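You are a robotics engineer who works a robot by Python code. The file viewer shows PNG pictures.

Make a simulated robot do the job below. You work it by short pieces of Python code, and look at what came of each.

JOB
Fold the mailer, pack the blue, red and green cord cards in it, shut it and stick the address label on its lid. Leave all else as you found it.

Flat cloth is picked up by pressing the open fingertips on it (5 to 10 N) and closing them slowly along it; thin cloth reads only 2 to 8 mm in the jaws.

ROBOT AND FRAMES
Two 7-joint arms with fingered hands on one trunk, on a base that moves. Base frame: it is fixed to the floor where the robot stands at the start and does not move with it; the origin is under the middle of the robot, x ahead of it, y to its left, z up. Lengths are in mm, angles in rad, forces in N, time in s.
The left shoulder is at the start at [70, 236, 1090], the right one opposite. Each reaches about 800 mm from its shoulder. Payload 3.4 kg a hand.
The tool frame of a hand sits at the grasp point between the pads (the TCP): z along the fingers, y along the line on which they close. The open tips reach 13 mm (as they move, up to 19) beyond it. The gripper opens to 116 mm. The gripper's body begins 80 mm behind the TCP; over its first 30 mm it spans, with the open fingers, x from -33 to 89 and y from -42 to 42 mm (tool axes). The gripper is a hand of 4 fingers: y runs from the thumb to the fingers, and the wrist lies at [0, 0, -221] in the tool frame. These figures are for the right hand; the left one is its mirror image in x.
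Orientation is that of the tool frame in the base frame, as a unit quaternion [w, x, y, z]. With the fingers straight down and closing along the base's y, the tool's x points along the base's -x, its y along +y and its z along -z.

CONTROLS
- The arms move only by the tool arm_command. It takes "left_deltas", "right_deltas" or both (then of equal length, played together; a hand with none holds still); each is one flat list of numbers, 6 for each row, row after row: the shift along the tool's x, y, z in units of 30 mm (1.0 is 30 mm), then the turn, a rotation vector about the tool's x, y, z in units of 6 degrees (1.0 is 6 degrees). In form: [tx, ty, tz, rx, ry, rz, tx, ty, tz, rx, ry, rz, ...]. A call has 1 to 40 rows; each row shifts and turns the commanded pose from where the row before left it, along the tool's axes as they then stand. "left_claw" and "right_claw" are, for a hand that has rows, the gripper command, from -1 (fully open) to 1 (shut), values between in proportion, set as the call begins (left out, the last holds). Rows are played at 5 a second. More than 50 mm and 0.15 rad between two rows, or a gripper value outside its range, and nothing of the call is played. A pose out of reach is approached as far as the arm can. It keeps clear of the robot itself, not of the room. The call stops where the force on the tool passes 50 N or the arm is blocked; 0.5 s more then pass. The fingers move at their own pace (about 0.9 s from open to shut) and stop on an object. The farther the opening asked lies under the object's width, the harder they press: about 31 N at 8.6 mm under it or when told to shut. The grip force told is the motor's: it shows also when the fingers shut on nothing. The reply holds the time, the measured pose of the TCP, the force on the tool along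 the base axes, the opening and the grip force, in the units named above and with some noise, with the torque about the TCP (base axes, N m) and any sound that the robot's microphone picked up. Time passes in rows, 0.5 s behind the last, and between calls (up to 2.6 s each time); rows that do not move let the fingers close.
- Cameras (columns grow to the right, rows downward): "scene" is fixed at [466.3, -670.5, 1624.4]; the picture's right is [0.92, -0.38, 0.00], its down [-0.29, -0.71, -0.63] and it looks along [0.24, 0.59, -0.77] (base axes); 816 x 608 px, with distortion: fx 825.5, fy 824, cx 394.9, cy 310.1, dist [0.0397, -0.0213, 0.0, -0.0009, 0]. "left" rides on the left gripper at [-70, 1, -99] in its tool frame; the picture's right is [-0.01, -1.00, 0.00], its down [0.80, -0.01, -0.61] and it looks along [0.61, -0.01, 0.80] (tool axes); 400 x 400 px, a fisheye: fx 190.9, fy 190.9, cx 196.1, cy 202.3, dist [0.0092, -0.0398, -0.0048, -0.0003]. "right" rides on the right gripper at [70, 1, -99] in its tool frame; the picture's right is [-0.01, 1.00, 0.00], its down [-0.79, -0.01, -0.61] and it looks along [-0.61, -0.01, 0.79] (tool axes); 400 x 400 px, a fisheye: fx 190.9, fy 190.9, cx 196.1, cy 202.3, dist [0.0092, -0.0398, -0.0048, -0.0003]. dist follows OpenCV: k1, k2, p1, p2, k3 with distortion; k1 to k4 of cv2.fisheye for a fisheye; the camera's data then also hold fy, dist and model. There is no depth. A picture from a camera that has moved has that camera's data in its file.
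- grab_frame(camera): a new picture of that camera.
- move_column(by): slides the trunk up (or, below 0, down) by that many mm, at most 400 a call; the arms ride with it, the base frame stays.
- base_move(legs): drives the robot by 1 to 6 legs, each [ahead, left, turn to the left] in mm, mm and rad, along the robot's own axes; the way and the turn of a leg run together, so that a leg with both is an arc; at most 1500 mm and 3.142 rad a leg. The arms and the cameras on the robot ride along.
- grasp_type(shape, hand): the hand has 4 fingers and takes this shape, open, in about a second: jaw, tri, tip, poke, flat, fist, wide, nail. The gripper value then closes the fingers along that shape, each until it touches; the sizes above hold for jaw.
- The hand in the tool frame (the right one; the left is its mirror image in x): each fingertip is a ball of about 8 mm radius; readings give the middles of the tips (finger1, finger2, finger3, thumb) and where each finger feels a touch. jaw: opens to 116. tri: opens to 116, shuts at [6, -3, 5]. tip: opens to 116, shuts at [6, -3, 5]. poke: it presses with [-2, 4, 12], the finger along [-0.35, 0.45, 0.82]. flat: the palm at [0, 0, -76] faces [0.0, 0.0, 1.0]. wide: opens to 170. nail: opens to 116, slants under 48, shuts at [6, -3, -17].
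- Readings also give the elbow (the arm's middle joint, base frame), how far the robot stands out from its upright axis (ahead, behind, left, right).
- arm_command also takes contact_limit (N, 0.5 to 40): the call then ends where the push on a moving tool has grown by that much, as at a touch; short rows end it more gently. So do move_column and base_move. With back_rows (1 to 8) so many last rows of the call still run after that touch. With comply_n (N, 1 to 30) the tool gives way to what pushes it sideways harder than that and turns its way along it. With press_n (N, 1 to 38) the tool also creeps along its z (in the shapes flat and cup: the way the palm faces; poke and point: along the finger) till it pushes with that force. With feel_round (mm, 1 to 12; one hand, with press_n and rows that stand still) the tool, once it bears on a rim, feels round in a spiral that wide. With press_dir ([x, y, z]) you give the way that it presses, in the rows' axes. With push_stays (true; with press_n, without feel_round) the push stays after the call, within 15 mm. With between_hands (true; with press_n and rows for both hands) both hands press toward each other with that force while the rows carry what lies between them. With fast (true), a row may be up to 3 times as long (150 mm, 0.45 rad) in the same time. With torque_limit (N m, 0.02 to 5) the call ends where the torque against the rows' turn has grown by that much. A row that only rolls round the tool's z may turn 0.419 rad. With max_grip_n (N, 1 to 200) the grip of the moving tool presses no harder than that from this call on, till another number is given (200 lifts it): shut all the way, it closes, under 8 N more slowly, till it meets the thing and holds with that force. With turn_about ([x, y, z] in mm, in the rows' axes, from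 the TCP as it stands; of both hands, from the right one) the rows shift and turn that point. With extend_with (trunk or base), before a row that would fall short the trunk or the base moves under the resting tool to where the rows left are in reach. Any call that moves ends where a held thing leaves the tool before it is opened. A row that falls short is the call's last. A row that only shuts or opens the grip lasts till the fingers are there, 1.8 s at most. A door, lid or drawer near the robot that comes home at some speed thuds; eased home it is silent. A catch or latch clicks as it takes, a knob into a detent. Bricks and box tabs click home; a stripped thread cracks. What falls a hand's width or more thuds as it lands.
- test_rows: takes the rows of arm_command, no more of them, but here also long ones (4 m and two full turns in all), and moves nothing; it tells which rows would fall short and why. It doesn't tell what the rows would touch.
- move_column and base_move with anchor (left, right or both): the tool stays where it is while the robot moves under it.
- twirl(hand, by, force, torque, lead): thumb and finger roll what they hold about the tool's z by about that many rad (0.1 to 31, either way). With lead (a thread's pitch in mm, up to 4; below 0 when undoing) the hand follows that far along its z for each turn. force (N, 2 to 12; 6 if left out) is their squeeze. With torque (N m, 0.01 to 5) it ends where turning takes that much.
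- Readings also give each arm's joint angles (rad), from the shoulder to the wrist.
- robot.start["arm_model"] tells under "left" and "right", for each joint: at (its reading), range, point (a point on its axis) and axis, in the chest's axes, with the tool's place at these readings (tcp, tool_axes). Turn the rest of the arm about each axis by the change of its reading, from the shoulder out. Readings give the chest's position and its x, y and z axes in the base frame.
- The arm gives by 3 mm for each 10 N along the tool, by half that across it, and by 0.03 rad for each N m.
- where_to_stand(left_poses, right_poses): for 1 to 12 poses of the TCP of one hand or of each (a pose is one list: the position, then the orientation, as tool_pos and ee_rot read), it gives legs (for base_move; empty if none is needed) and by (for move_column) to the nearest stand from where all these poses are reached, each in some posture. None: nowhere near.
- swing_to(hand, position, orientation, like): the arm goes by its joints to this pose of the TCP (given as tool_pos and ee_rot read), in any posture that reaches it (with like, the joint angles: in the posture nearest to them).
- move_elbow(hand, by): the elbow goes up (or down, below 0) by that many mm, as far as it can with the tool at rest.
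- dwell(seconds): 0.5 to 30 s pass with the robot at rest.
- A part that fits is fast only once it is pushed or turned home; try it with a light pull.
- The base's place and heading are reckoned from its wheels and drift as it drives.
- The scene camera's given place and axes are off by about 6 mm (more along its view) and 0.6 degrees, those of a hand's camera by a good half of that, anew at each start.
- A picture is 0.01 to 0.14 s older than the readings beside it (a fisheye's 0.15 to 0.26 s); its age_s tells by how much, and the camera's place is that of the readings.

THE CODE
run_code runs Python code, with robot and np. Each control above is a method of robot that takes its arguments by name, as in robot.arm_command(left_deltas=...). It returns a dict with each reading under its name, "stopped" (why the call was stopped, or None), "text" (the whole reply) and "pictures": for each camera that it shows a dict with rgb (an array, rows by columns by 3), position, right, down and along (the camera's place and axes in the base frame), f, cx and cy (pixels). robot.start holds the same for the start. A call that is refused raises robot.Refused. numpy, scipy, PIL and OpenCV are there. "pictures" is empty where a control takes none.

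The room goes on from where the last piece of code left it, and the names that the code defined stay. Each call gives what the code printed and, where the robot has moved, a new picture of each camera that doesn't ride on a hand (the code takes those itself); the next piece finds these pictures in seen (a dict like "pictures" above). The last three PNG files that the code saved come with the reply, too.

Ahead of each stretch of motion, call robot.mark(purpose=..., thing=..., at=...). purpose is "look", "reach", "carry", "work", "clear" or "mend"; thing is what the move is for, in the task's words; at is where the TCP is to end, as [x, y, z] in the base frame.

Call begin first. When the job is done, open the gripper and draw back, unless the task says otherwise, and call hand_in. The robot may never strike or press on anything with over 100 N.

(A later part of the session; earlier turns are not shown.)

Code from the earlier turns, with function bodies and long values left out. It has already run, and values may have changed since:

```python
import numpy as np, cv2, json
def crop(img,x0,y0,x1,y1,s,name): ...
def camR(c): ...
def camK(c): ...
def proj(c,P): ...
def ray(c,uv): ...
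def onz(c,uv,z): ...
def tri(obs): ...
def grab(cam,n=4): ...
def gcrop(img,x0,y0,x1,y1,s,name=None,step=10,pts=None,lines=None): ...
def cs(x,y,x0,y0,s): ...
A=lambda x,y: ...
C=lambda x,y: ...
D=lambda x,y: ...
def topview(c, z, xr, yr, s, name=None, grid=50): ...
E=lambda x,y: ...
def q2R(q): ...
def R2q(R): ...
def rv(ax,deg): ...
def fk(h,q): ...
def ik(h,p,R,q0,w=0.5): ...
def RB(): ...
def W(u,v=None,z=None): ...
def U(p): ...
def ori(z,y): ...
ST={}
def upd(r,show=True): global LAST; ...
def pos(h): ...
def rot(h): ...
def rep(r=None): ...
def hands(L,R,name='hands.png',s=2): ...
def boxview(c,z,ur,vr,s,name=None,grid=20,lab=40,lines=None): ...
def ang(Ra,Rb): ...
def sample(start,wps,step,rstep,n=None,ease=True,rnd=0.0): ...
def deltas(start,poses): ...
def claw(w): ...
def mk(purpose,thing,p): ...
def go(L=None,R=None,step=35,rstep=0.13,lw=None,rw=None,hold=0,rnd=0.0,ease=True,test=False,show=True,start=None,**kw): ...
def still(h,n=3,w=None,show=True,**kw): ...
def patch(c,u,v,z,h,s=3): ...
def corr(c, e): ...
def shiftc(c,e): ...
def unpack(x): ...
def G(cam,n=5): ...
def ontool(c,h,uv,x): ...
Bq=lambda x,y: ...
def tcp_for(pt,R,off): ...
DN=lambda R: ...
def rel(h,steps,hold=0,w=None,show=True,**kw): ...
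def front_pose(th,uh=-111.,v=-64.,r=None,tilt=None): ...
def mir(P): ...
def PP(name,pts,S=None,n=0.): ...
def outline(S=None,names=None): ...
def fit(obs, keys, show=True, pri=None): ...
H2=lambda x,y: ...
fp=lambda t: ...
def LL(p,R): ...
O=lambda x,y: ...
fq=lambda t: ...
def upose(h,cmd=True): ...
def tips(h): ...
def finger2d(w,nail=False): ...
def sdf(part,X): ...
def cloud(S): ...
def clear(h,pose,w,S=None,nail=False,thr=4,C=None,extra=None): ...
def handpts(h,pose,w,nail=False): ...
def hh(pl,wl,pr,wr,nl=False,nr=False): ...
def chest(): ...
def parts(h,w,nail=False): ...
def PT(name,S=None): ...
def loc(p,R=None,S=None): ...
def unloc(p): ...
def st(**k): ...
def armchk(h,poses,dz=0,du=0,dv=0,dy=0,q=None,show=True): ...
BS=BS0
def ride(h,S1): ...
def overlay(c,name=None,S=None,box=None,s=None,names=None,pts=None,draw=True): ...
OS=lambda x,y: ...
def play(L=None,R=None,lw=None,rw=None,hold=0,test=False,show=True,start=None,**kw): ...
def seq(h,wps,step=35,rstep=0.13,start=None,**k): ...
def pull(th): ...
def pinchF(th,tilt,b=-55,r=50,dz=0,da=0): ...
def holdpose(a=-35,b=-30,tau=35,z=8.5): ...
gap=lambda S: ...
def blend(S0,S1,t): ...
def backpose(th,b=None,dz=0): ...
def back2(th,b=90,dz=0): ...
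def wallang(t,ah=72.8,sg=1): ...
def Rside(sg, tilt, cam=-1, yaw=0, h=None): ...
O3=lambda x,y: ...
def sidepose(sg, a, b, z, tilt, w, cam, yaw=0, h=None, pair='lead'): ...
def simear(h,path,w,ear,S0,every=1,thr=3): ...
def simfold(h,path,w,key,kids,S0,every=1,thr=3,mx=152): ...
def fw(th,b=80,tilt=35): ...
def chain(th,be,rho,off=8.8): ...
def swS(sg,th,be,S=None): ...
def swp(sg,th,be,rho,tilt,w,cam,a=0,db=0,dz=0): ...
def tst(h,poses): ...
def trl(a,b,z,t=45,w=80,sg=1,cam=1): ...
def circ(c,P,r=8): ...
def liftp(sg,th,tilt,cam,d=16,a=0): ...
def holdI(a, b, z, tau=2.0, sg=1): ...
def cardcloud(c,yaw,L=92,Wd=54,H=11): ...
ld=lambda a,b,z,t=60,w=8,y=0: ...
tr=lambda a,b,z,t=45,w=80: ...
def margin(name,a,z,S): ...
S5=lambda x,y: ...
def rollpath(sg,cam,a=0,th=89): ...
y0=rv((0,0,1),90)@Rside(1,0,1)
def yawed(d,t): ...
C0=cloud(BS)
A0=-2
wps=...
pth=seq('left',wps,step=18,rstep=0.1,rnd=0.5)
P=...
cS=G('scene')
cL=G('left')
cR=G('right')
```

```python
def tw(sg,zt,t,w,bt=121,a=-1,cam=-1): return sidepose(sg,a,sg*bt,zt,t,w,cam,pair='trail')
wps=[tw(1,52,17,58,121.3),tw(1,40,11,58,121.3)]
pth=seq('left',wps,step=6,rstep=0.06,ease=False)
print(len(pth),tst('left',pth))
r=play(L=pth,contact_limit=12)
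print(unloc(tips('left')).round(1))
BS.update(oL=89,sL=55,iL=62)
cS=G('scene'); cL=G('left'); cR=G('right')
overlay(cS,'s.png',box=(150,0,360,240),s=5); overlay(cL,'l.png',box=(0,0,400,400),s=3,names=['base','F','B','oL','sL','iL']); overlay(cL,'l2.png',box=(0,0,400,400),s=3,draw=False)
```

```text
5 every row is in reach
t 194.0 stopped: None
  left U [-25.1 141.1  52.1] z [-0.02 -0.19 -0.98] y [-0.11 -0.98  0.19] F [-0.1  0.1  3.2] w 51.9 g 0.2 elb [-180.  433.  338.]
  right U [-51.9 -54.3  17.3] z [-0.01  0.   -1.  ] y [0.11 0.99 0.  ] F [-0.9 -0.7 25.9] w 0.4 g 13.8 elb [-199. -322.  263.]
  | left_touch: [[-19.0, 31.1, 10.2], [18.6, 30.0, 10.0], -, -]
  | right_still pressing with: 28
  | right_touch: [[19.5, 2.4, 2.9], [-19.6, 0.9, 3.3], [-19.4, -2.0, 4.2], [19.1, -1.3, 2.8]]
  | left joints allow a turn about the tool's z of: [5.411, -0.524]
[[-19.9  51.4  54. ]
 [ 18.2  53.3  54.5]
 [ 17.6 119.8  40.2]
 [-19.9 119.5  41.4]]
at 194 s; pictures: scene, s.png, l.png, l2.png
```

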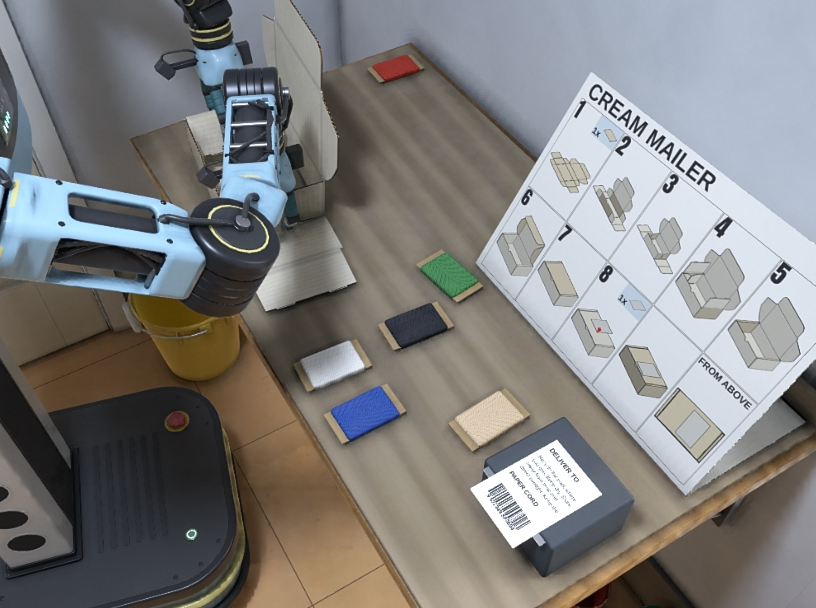

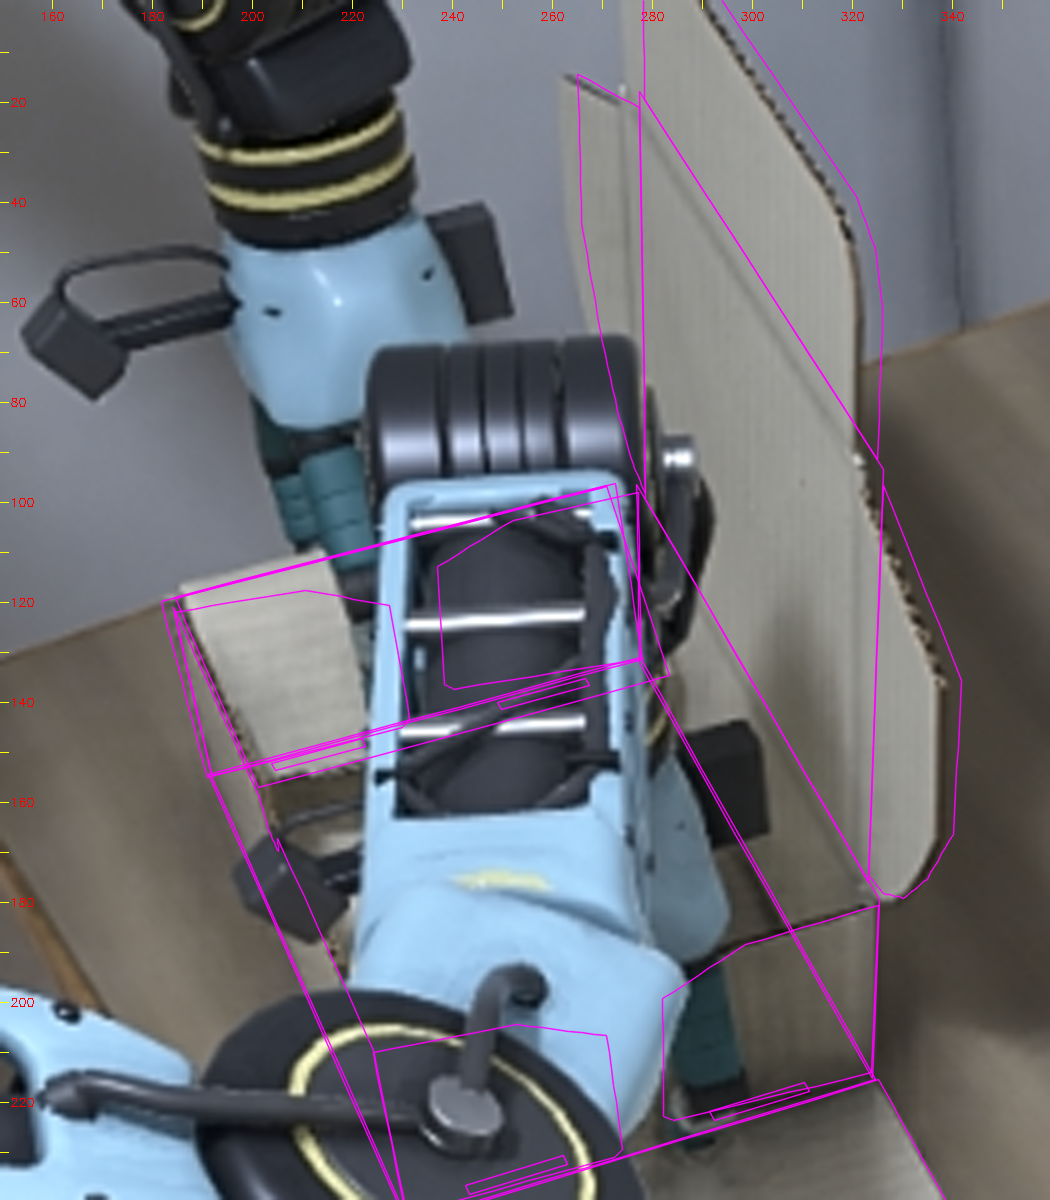

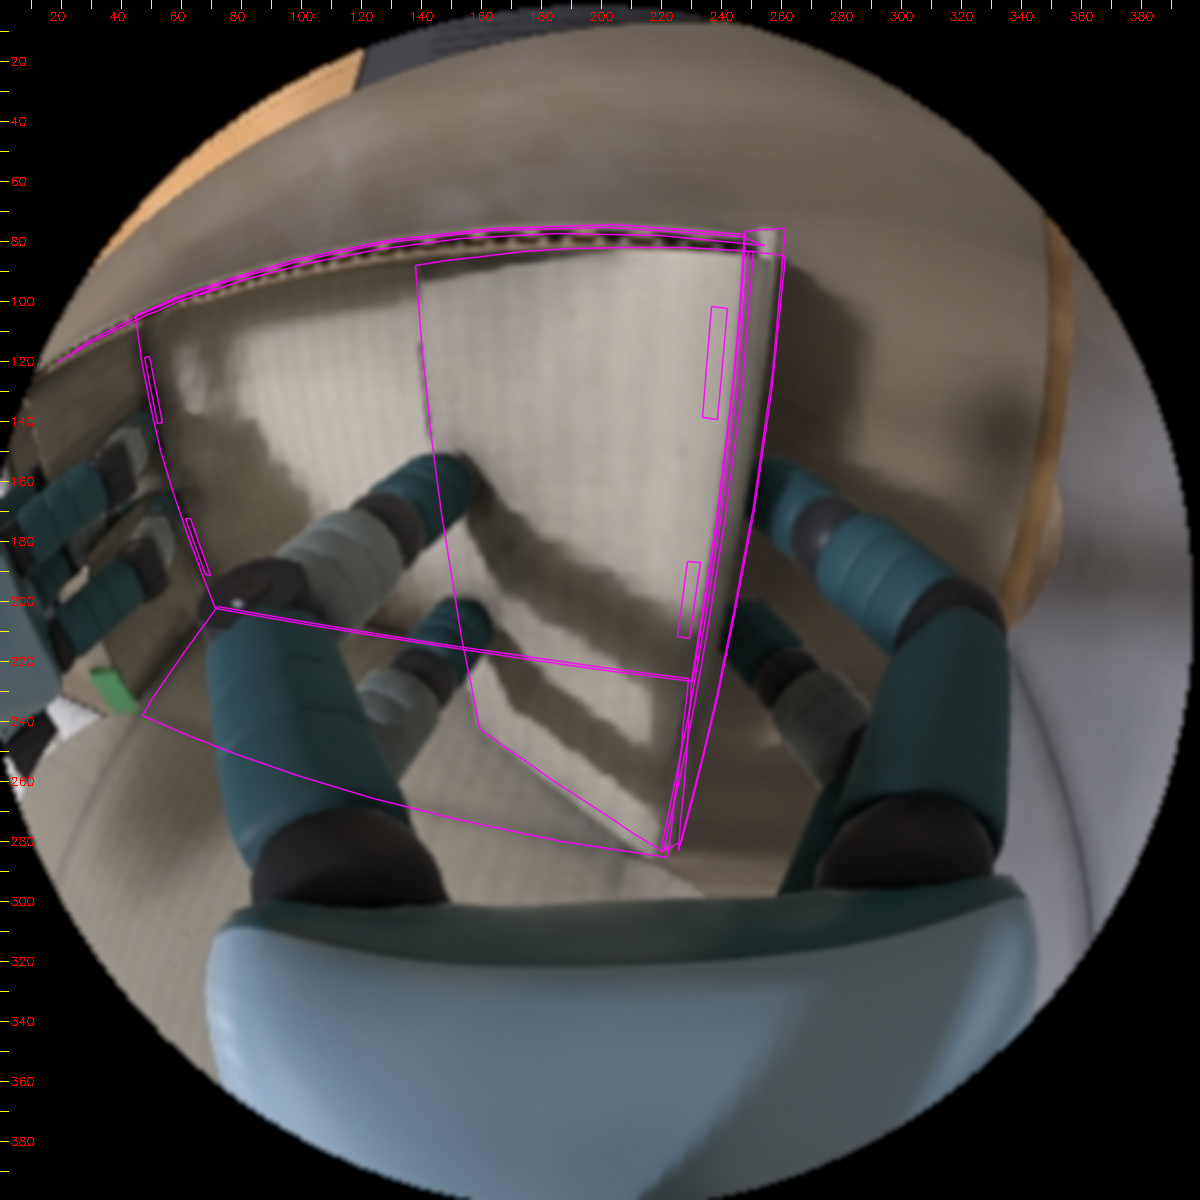

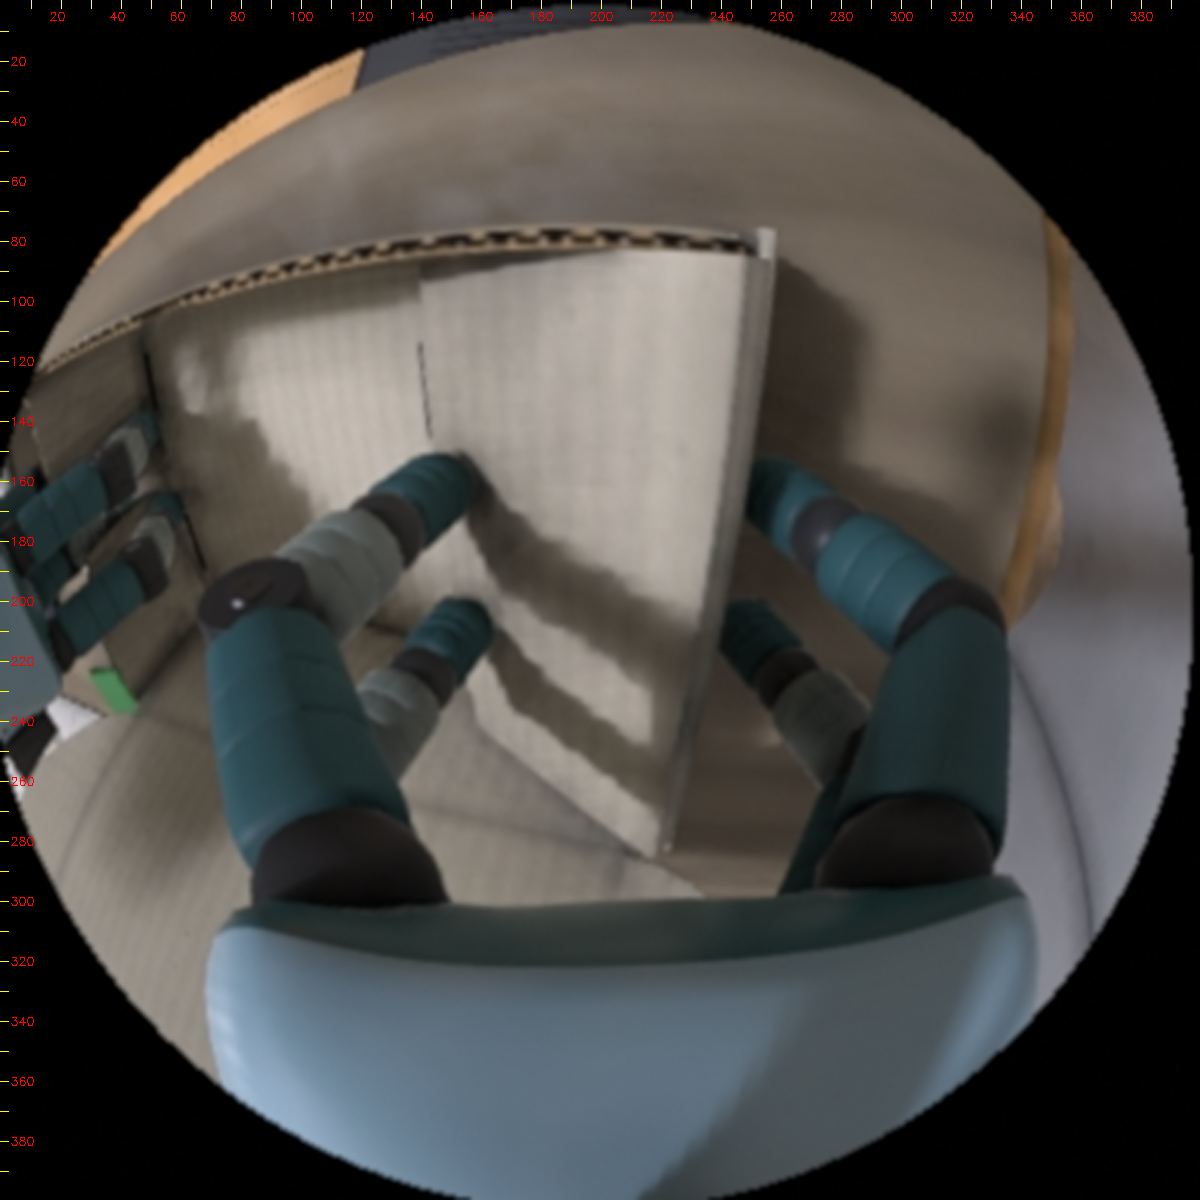

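```python
wps=[tw(1,33,5,36,120.5)]
pth=seq('left',wps,step=3.5,rstep=0.03,ease=False); print(len(pth))
r=play(L=pth,lw=36,contact_limit=14)
print(unloc(tips('left')).round(1))
if r['stopped'] is None:
    wps=[tw(1,32,1,18,120.3)]
    pth=seq('left',wps,step=2.5,rstep=0.03,ease=False); print(len(pth))
    r=play(L=pth,lw=18,contact_limit=14)
    print(unloc(tips('left')).round(1))
BS.update(oL=90,sL=68,iL=97)
cS=G('scene'); cL=G('left'); cR=G('right')
overlay(cS,'s.png',box=(150,0,360,240),s=5,draw=False); overlay(cL,'l.png',box=(0,0,400,400),s=3,names=['base','F','B','oL','sL','iL']); overlay(cL,'l2.png',box=(0,0,400,400),s=3,draw=False)
```

```text
4
t 196.0 stopped: stopped in row 4 (left hand): the held thing left the tool; the commanded pose is now the measured one
  left U [-26.  148.   40.9] z [-0.01 -0.09 -1.  ] y [-0.11 -0.99  0.09] F [0.2 1.5 0.7] w 33.8 g 8.0 elb [-170.  426.  328.]
  right U [-51.9 -54.1  16.8] z [-0.01  0.   -1.  ] y [0.11 0.99 0.  ] F [-2.7 -1.8 26.7] w 0.4 g 13.9 elb [-199. -322.  263.]
  | left_touch: [[-19.5, 16.1, 7.0], [19.4, 16.3, 7.7], [18.9, -16.9, 3.8], [-19.2, -17.5, 4.6]]
  | right_still pressing with: 28
  | right_touch: [[19.3, 2.8, 3.0], [-19.2, 1.3, 4.1], [-19.1, -1.8, 4.3], [19.2, -0.3, 3.0]]
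  | left joints allow a turn about the tool's z of: [5.585, -0.349]
  | stopped in row 4 (left hand): the held thing left the tool; the commanded pose is now the measured one
[[-21.3  72.9  38.3]
 [ 16.7  72.4  38.7]
 [ 15.7 117.1  34.7]
 [-21.7 118.4  35.4]]
at 197 s; pictures: scene, s.png, l.png, l2.png
```

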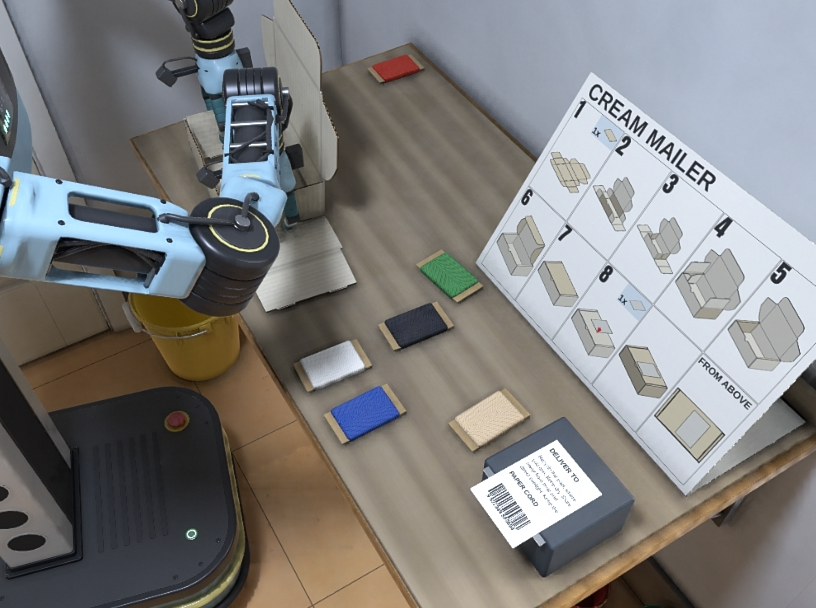

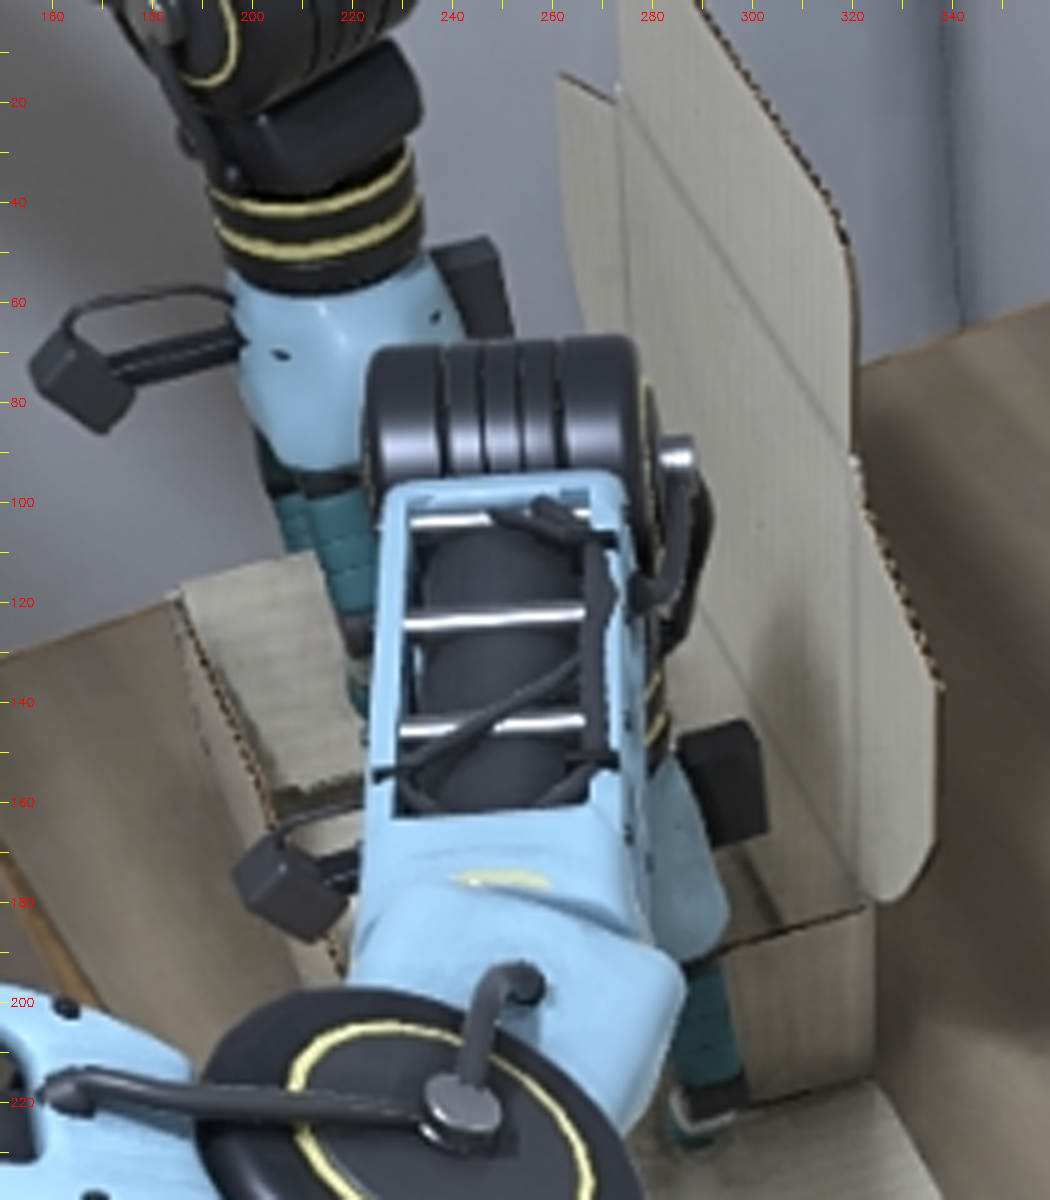

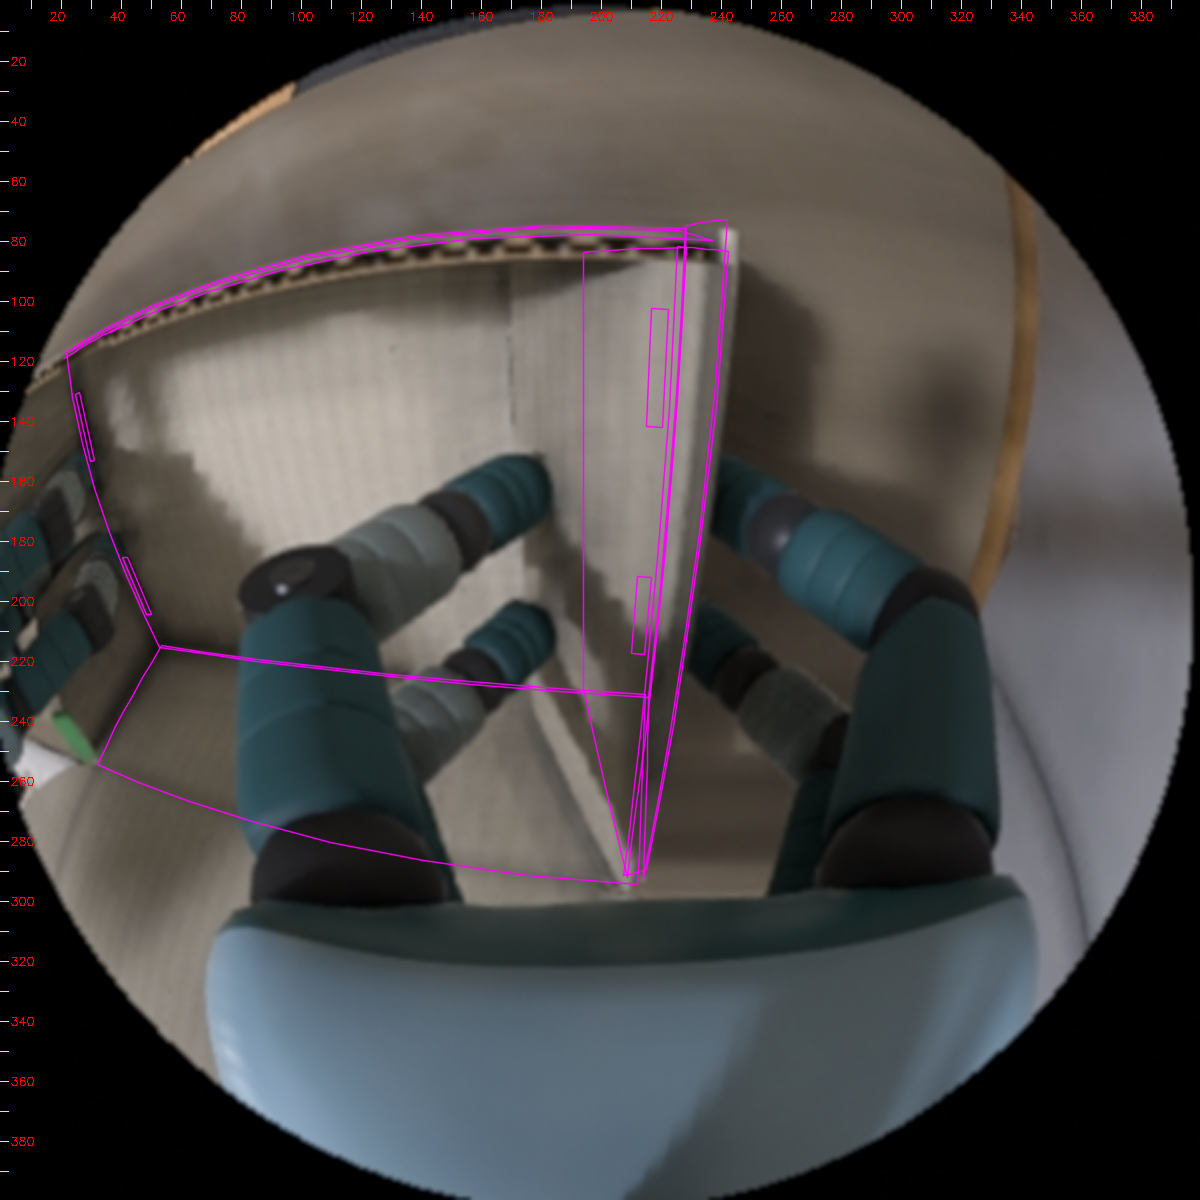

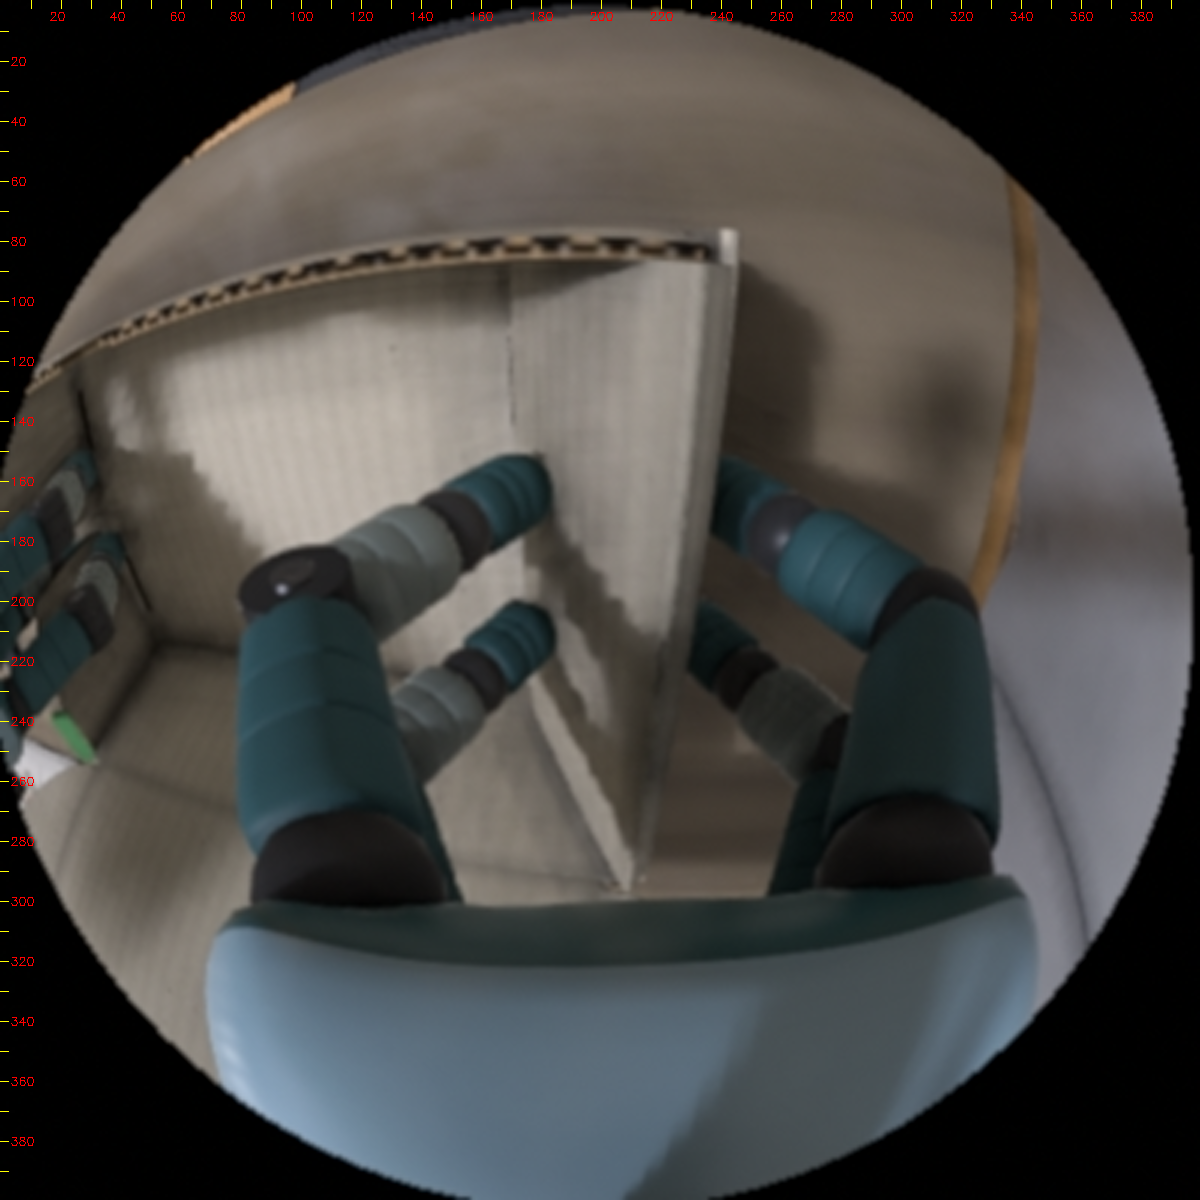

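```python
Rl=Rside(1,0,-1)
print(unloc(upose('left')[0]))
wps=[loc((-1,106.5,37),Rl)]
pth=seq('left',wps,step=2.2,rstep=0.03,ease=False); print(len(pth))
mk('work','left inner wall pressed out against the ears',wps[-1][0])
r=play(L=pth,lw=0,hold=3,max_grip_n=22)
print(unloc(tips('left')).round(1))
BS.update(oL=90,sL=80,iL=100)
cS=G('scene'); cL=G('left'); cR=G('right')
overlay(cS,'s.png',box=(150,0,360,240),s=5,draw=False); overlay(cL,'l.png',box=(0,0,400,400),s=3,names=['base','F','B','oL','sL','iL']); overlay(cL,'l2.png',box=(100,40,320,320),s=4,draw=False)
```

```text
[-2.49253308 95.08841409 40.9       ]
6
t 198.7 stopped: None
  left U [-23.4 156.8  37.4] z [ 0.   -0.01 -1.  ] y [-0.12 -0.99  0.01] F [ 0.1 -1.7 -0.4] w 22.3 g 22.2 elb [-167.  419.  323.]
  right U [-52.  -55.4  17.3] z [-0.01  0.01 -1.  ] y [0.12 0.99 0.01] F [-1.1 -0.5 26.7] w 0.6 g 13.8 elb [-198. -318.  263.]
  | left_mean force: [-1.47, -0.72, 0.36]
  | left_touch: [[-19.5, 5.9, 1.8], [18.8, 6.2, 2.7], [19.2, -7.6, 1.9], [-19.9, -7.5, 0.8]]
  | right_mean force: [-0.35, -0.82, 26.61]
  | right_still pressing with: 28
  | right_touch: [[19.0, 2.7, 3.1], [-18.6, 0.7, 4.2], [-18.3, -1.7, 3.8], [18.9, 0.1, 3.0]]
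  | left joints allow a turn about the tool's z of: [5.585, -0.349]
[[-19.8  93.5  36.8]
 [ 18.4  92.5  36.5]
 [ 18.2 115.7  36.1]
 [-19.9 116.4  35.5]]
at 199 s; pictures: scene, s.png, l.png, l2.png
```

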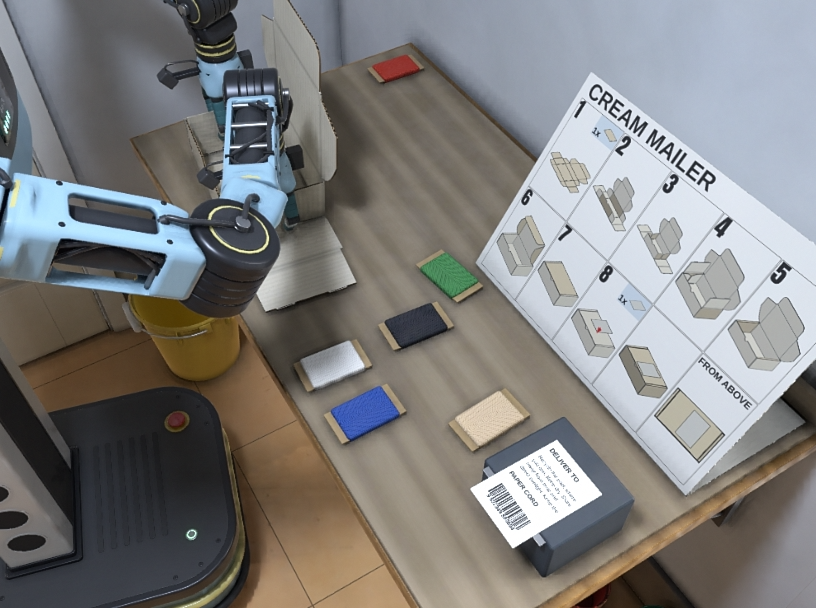

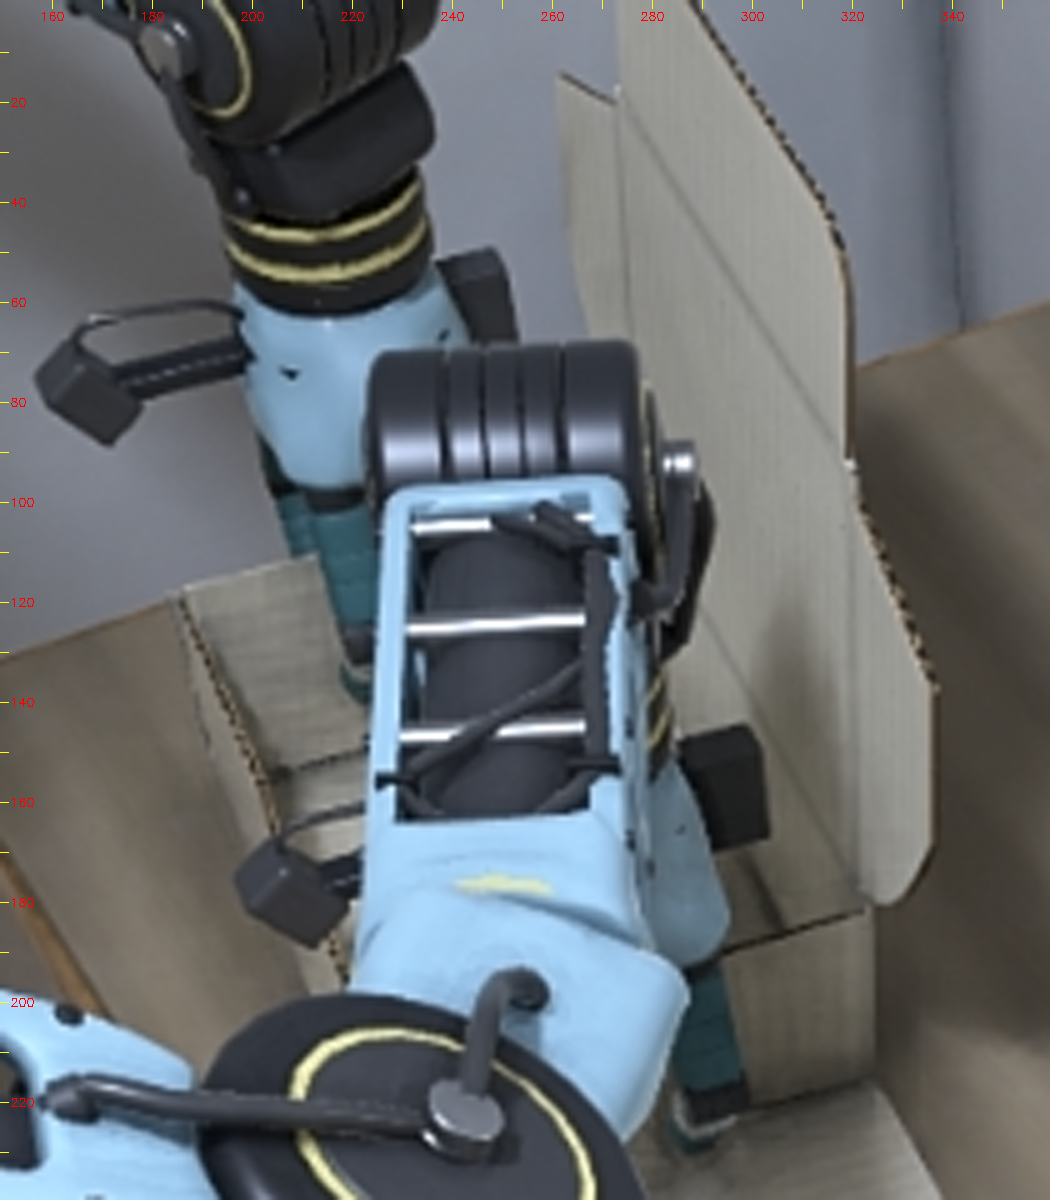

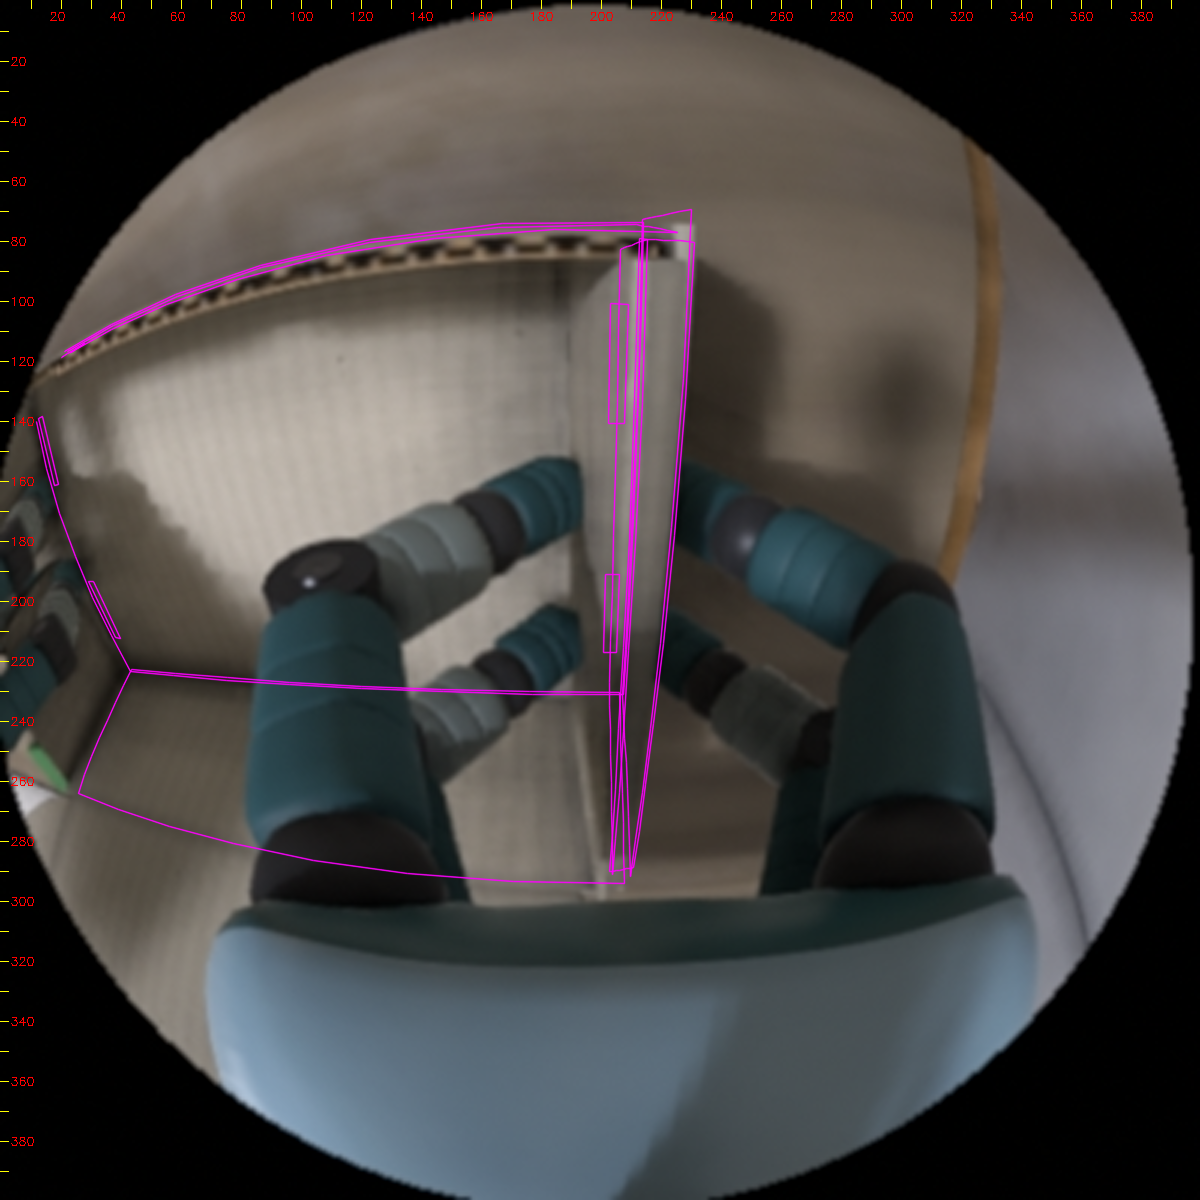

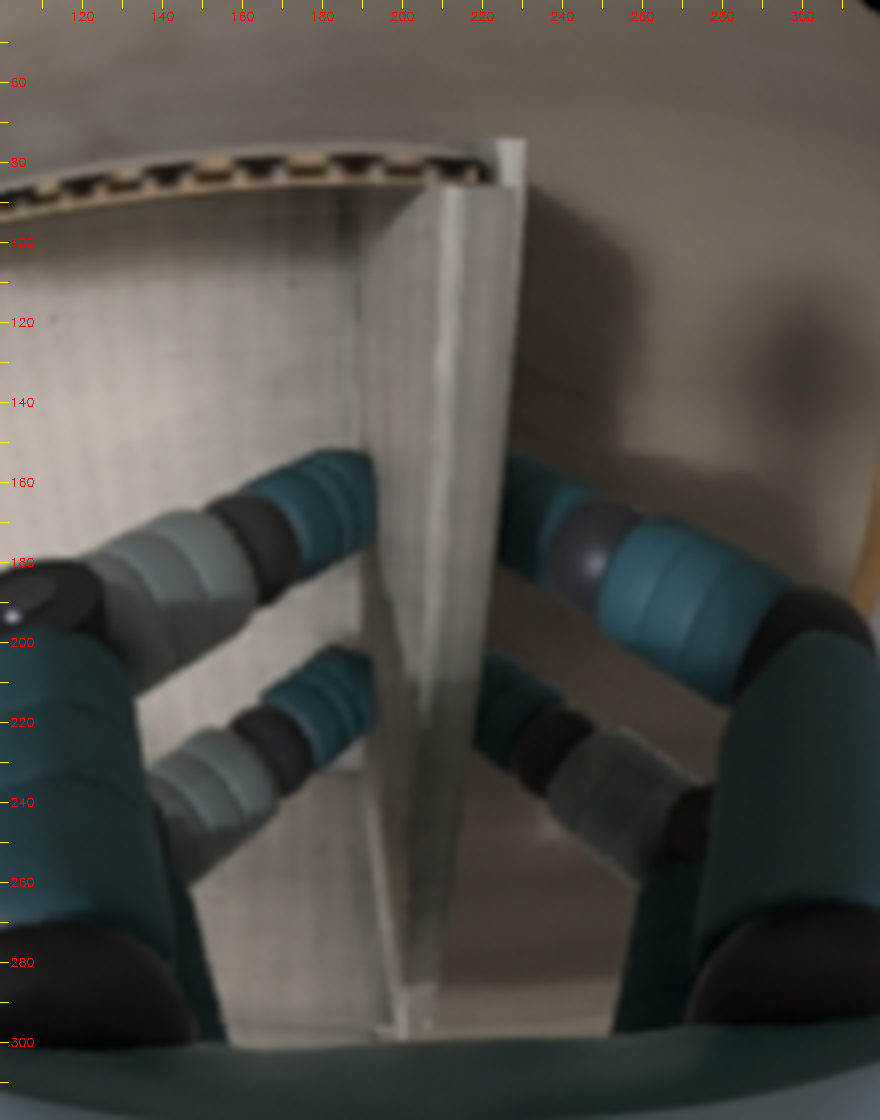

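```python
p0=unloc(upose('left',False)[0]); print(p0)
wps=[loc((-1,106.8,p0[2]+1.0),Rside(1,6,-1))]
pth=seq('left',wps,step=2.2,rstep=0.035,ease=False); print(len(pth))
r=play(L=pth,hold=4,max_grip_n=200)
print(unloc(tips('left')).round(1)); print(ST['left_torque'] if 'left_torque' in ST else [ (k,v) for k,v in ST.items() if 'torque' in k])
cS=G('scene'); cL=G('left'); cR=G('right')
overlay(cS,'s.png',box=(150,0,360,240),s=5,draw=False); overlay(cL,'l.png',box=(0,0,400,400),s=3,names=['base','F','B','oL','sL','iL']); overlay(cL,'l2.png',box=(100,40,320,320),s=4,draw=False)
```

```text
[ -1.0231304  104.16260032  37.4       ]
3
t 200.1 stopped: None
  left U [-22.7 158.3  37.9] z [-0.01 -0.1  -1.  ] y [-0.12 -0.99  0.1 ] F [-2.5 -4.7  0.2] w 21.1 g 31.5 elb [-176.  429.  334.]
  right U [-52.  -55.6  17.2] z [-0.01  0.01 -1.  ] y [0.12 0.99 0.01] F [-0.5  0.3 25.4] w 0.6 g 14.0 elb [-197. -325.  264.]
  | left_mean force: [-1.84, -5.35, -0.1]
  | left_touch: [[-19.6, 6.2, 2.2], [19.1, 6.7, 2.4], [19.2, -4.8, 0.9], [-19.5, -4.8, 1.6]]
  | right_mean force: [-0.33, -0.47, 26.06]
  | right_still pressing with: 28
  | right_touch: [[19.1, 2.7, 2.9], [-19.0, 0.8, 4.6], [-19.6, -1.5, 4.4], [19.8, 0.3, 4.0]]
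  | left joints allow a turn about the tool's z of: [5.411, -0.524]
[[-19.7  94.9  37.6]
 [ 18.8  94.1  37.5]
 [ 18.5 114.1  36.3]
 [-18.9 115.6  36.6]]
[0.07, -0.09, 0.08]
at 200 s; pictures: scene, s.png, l.png, l2.png
```

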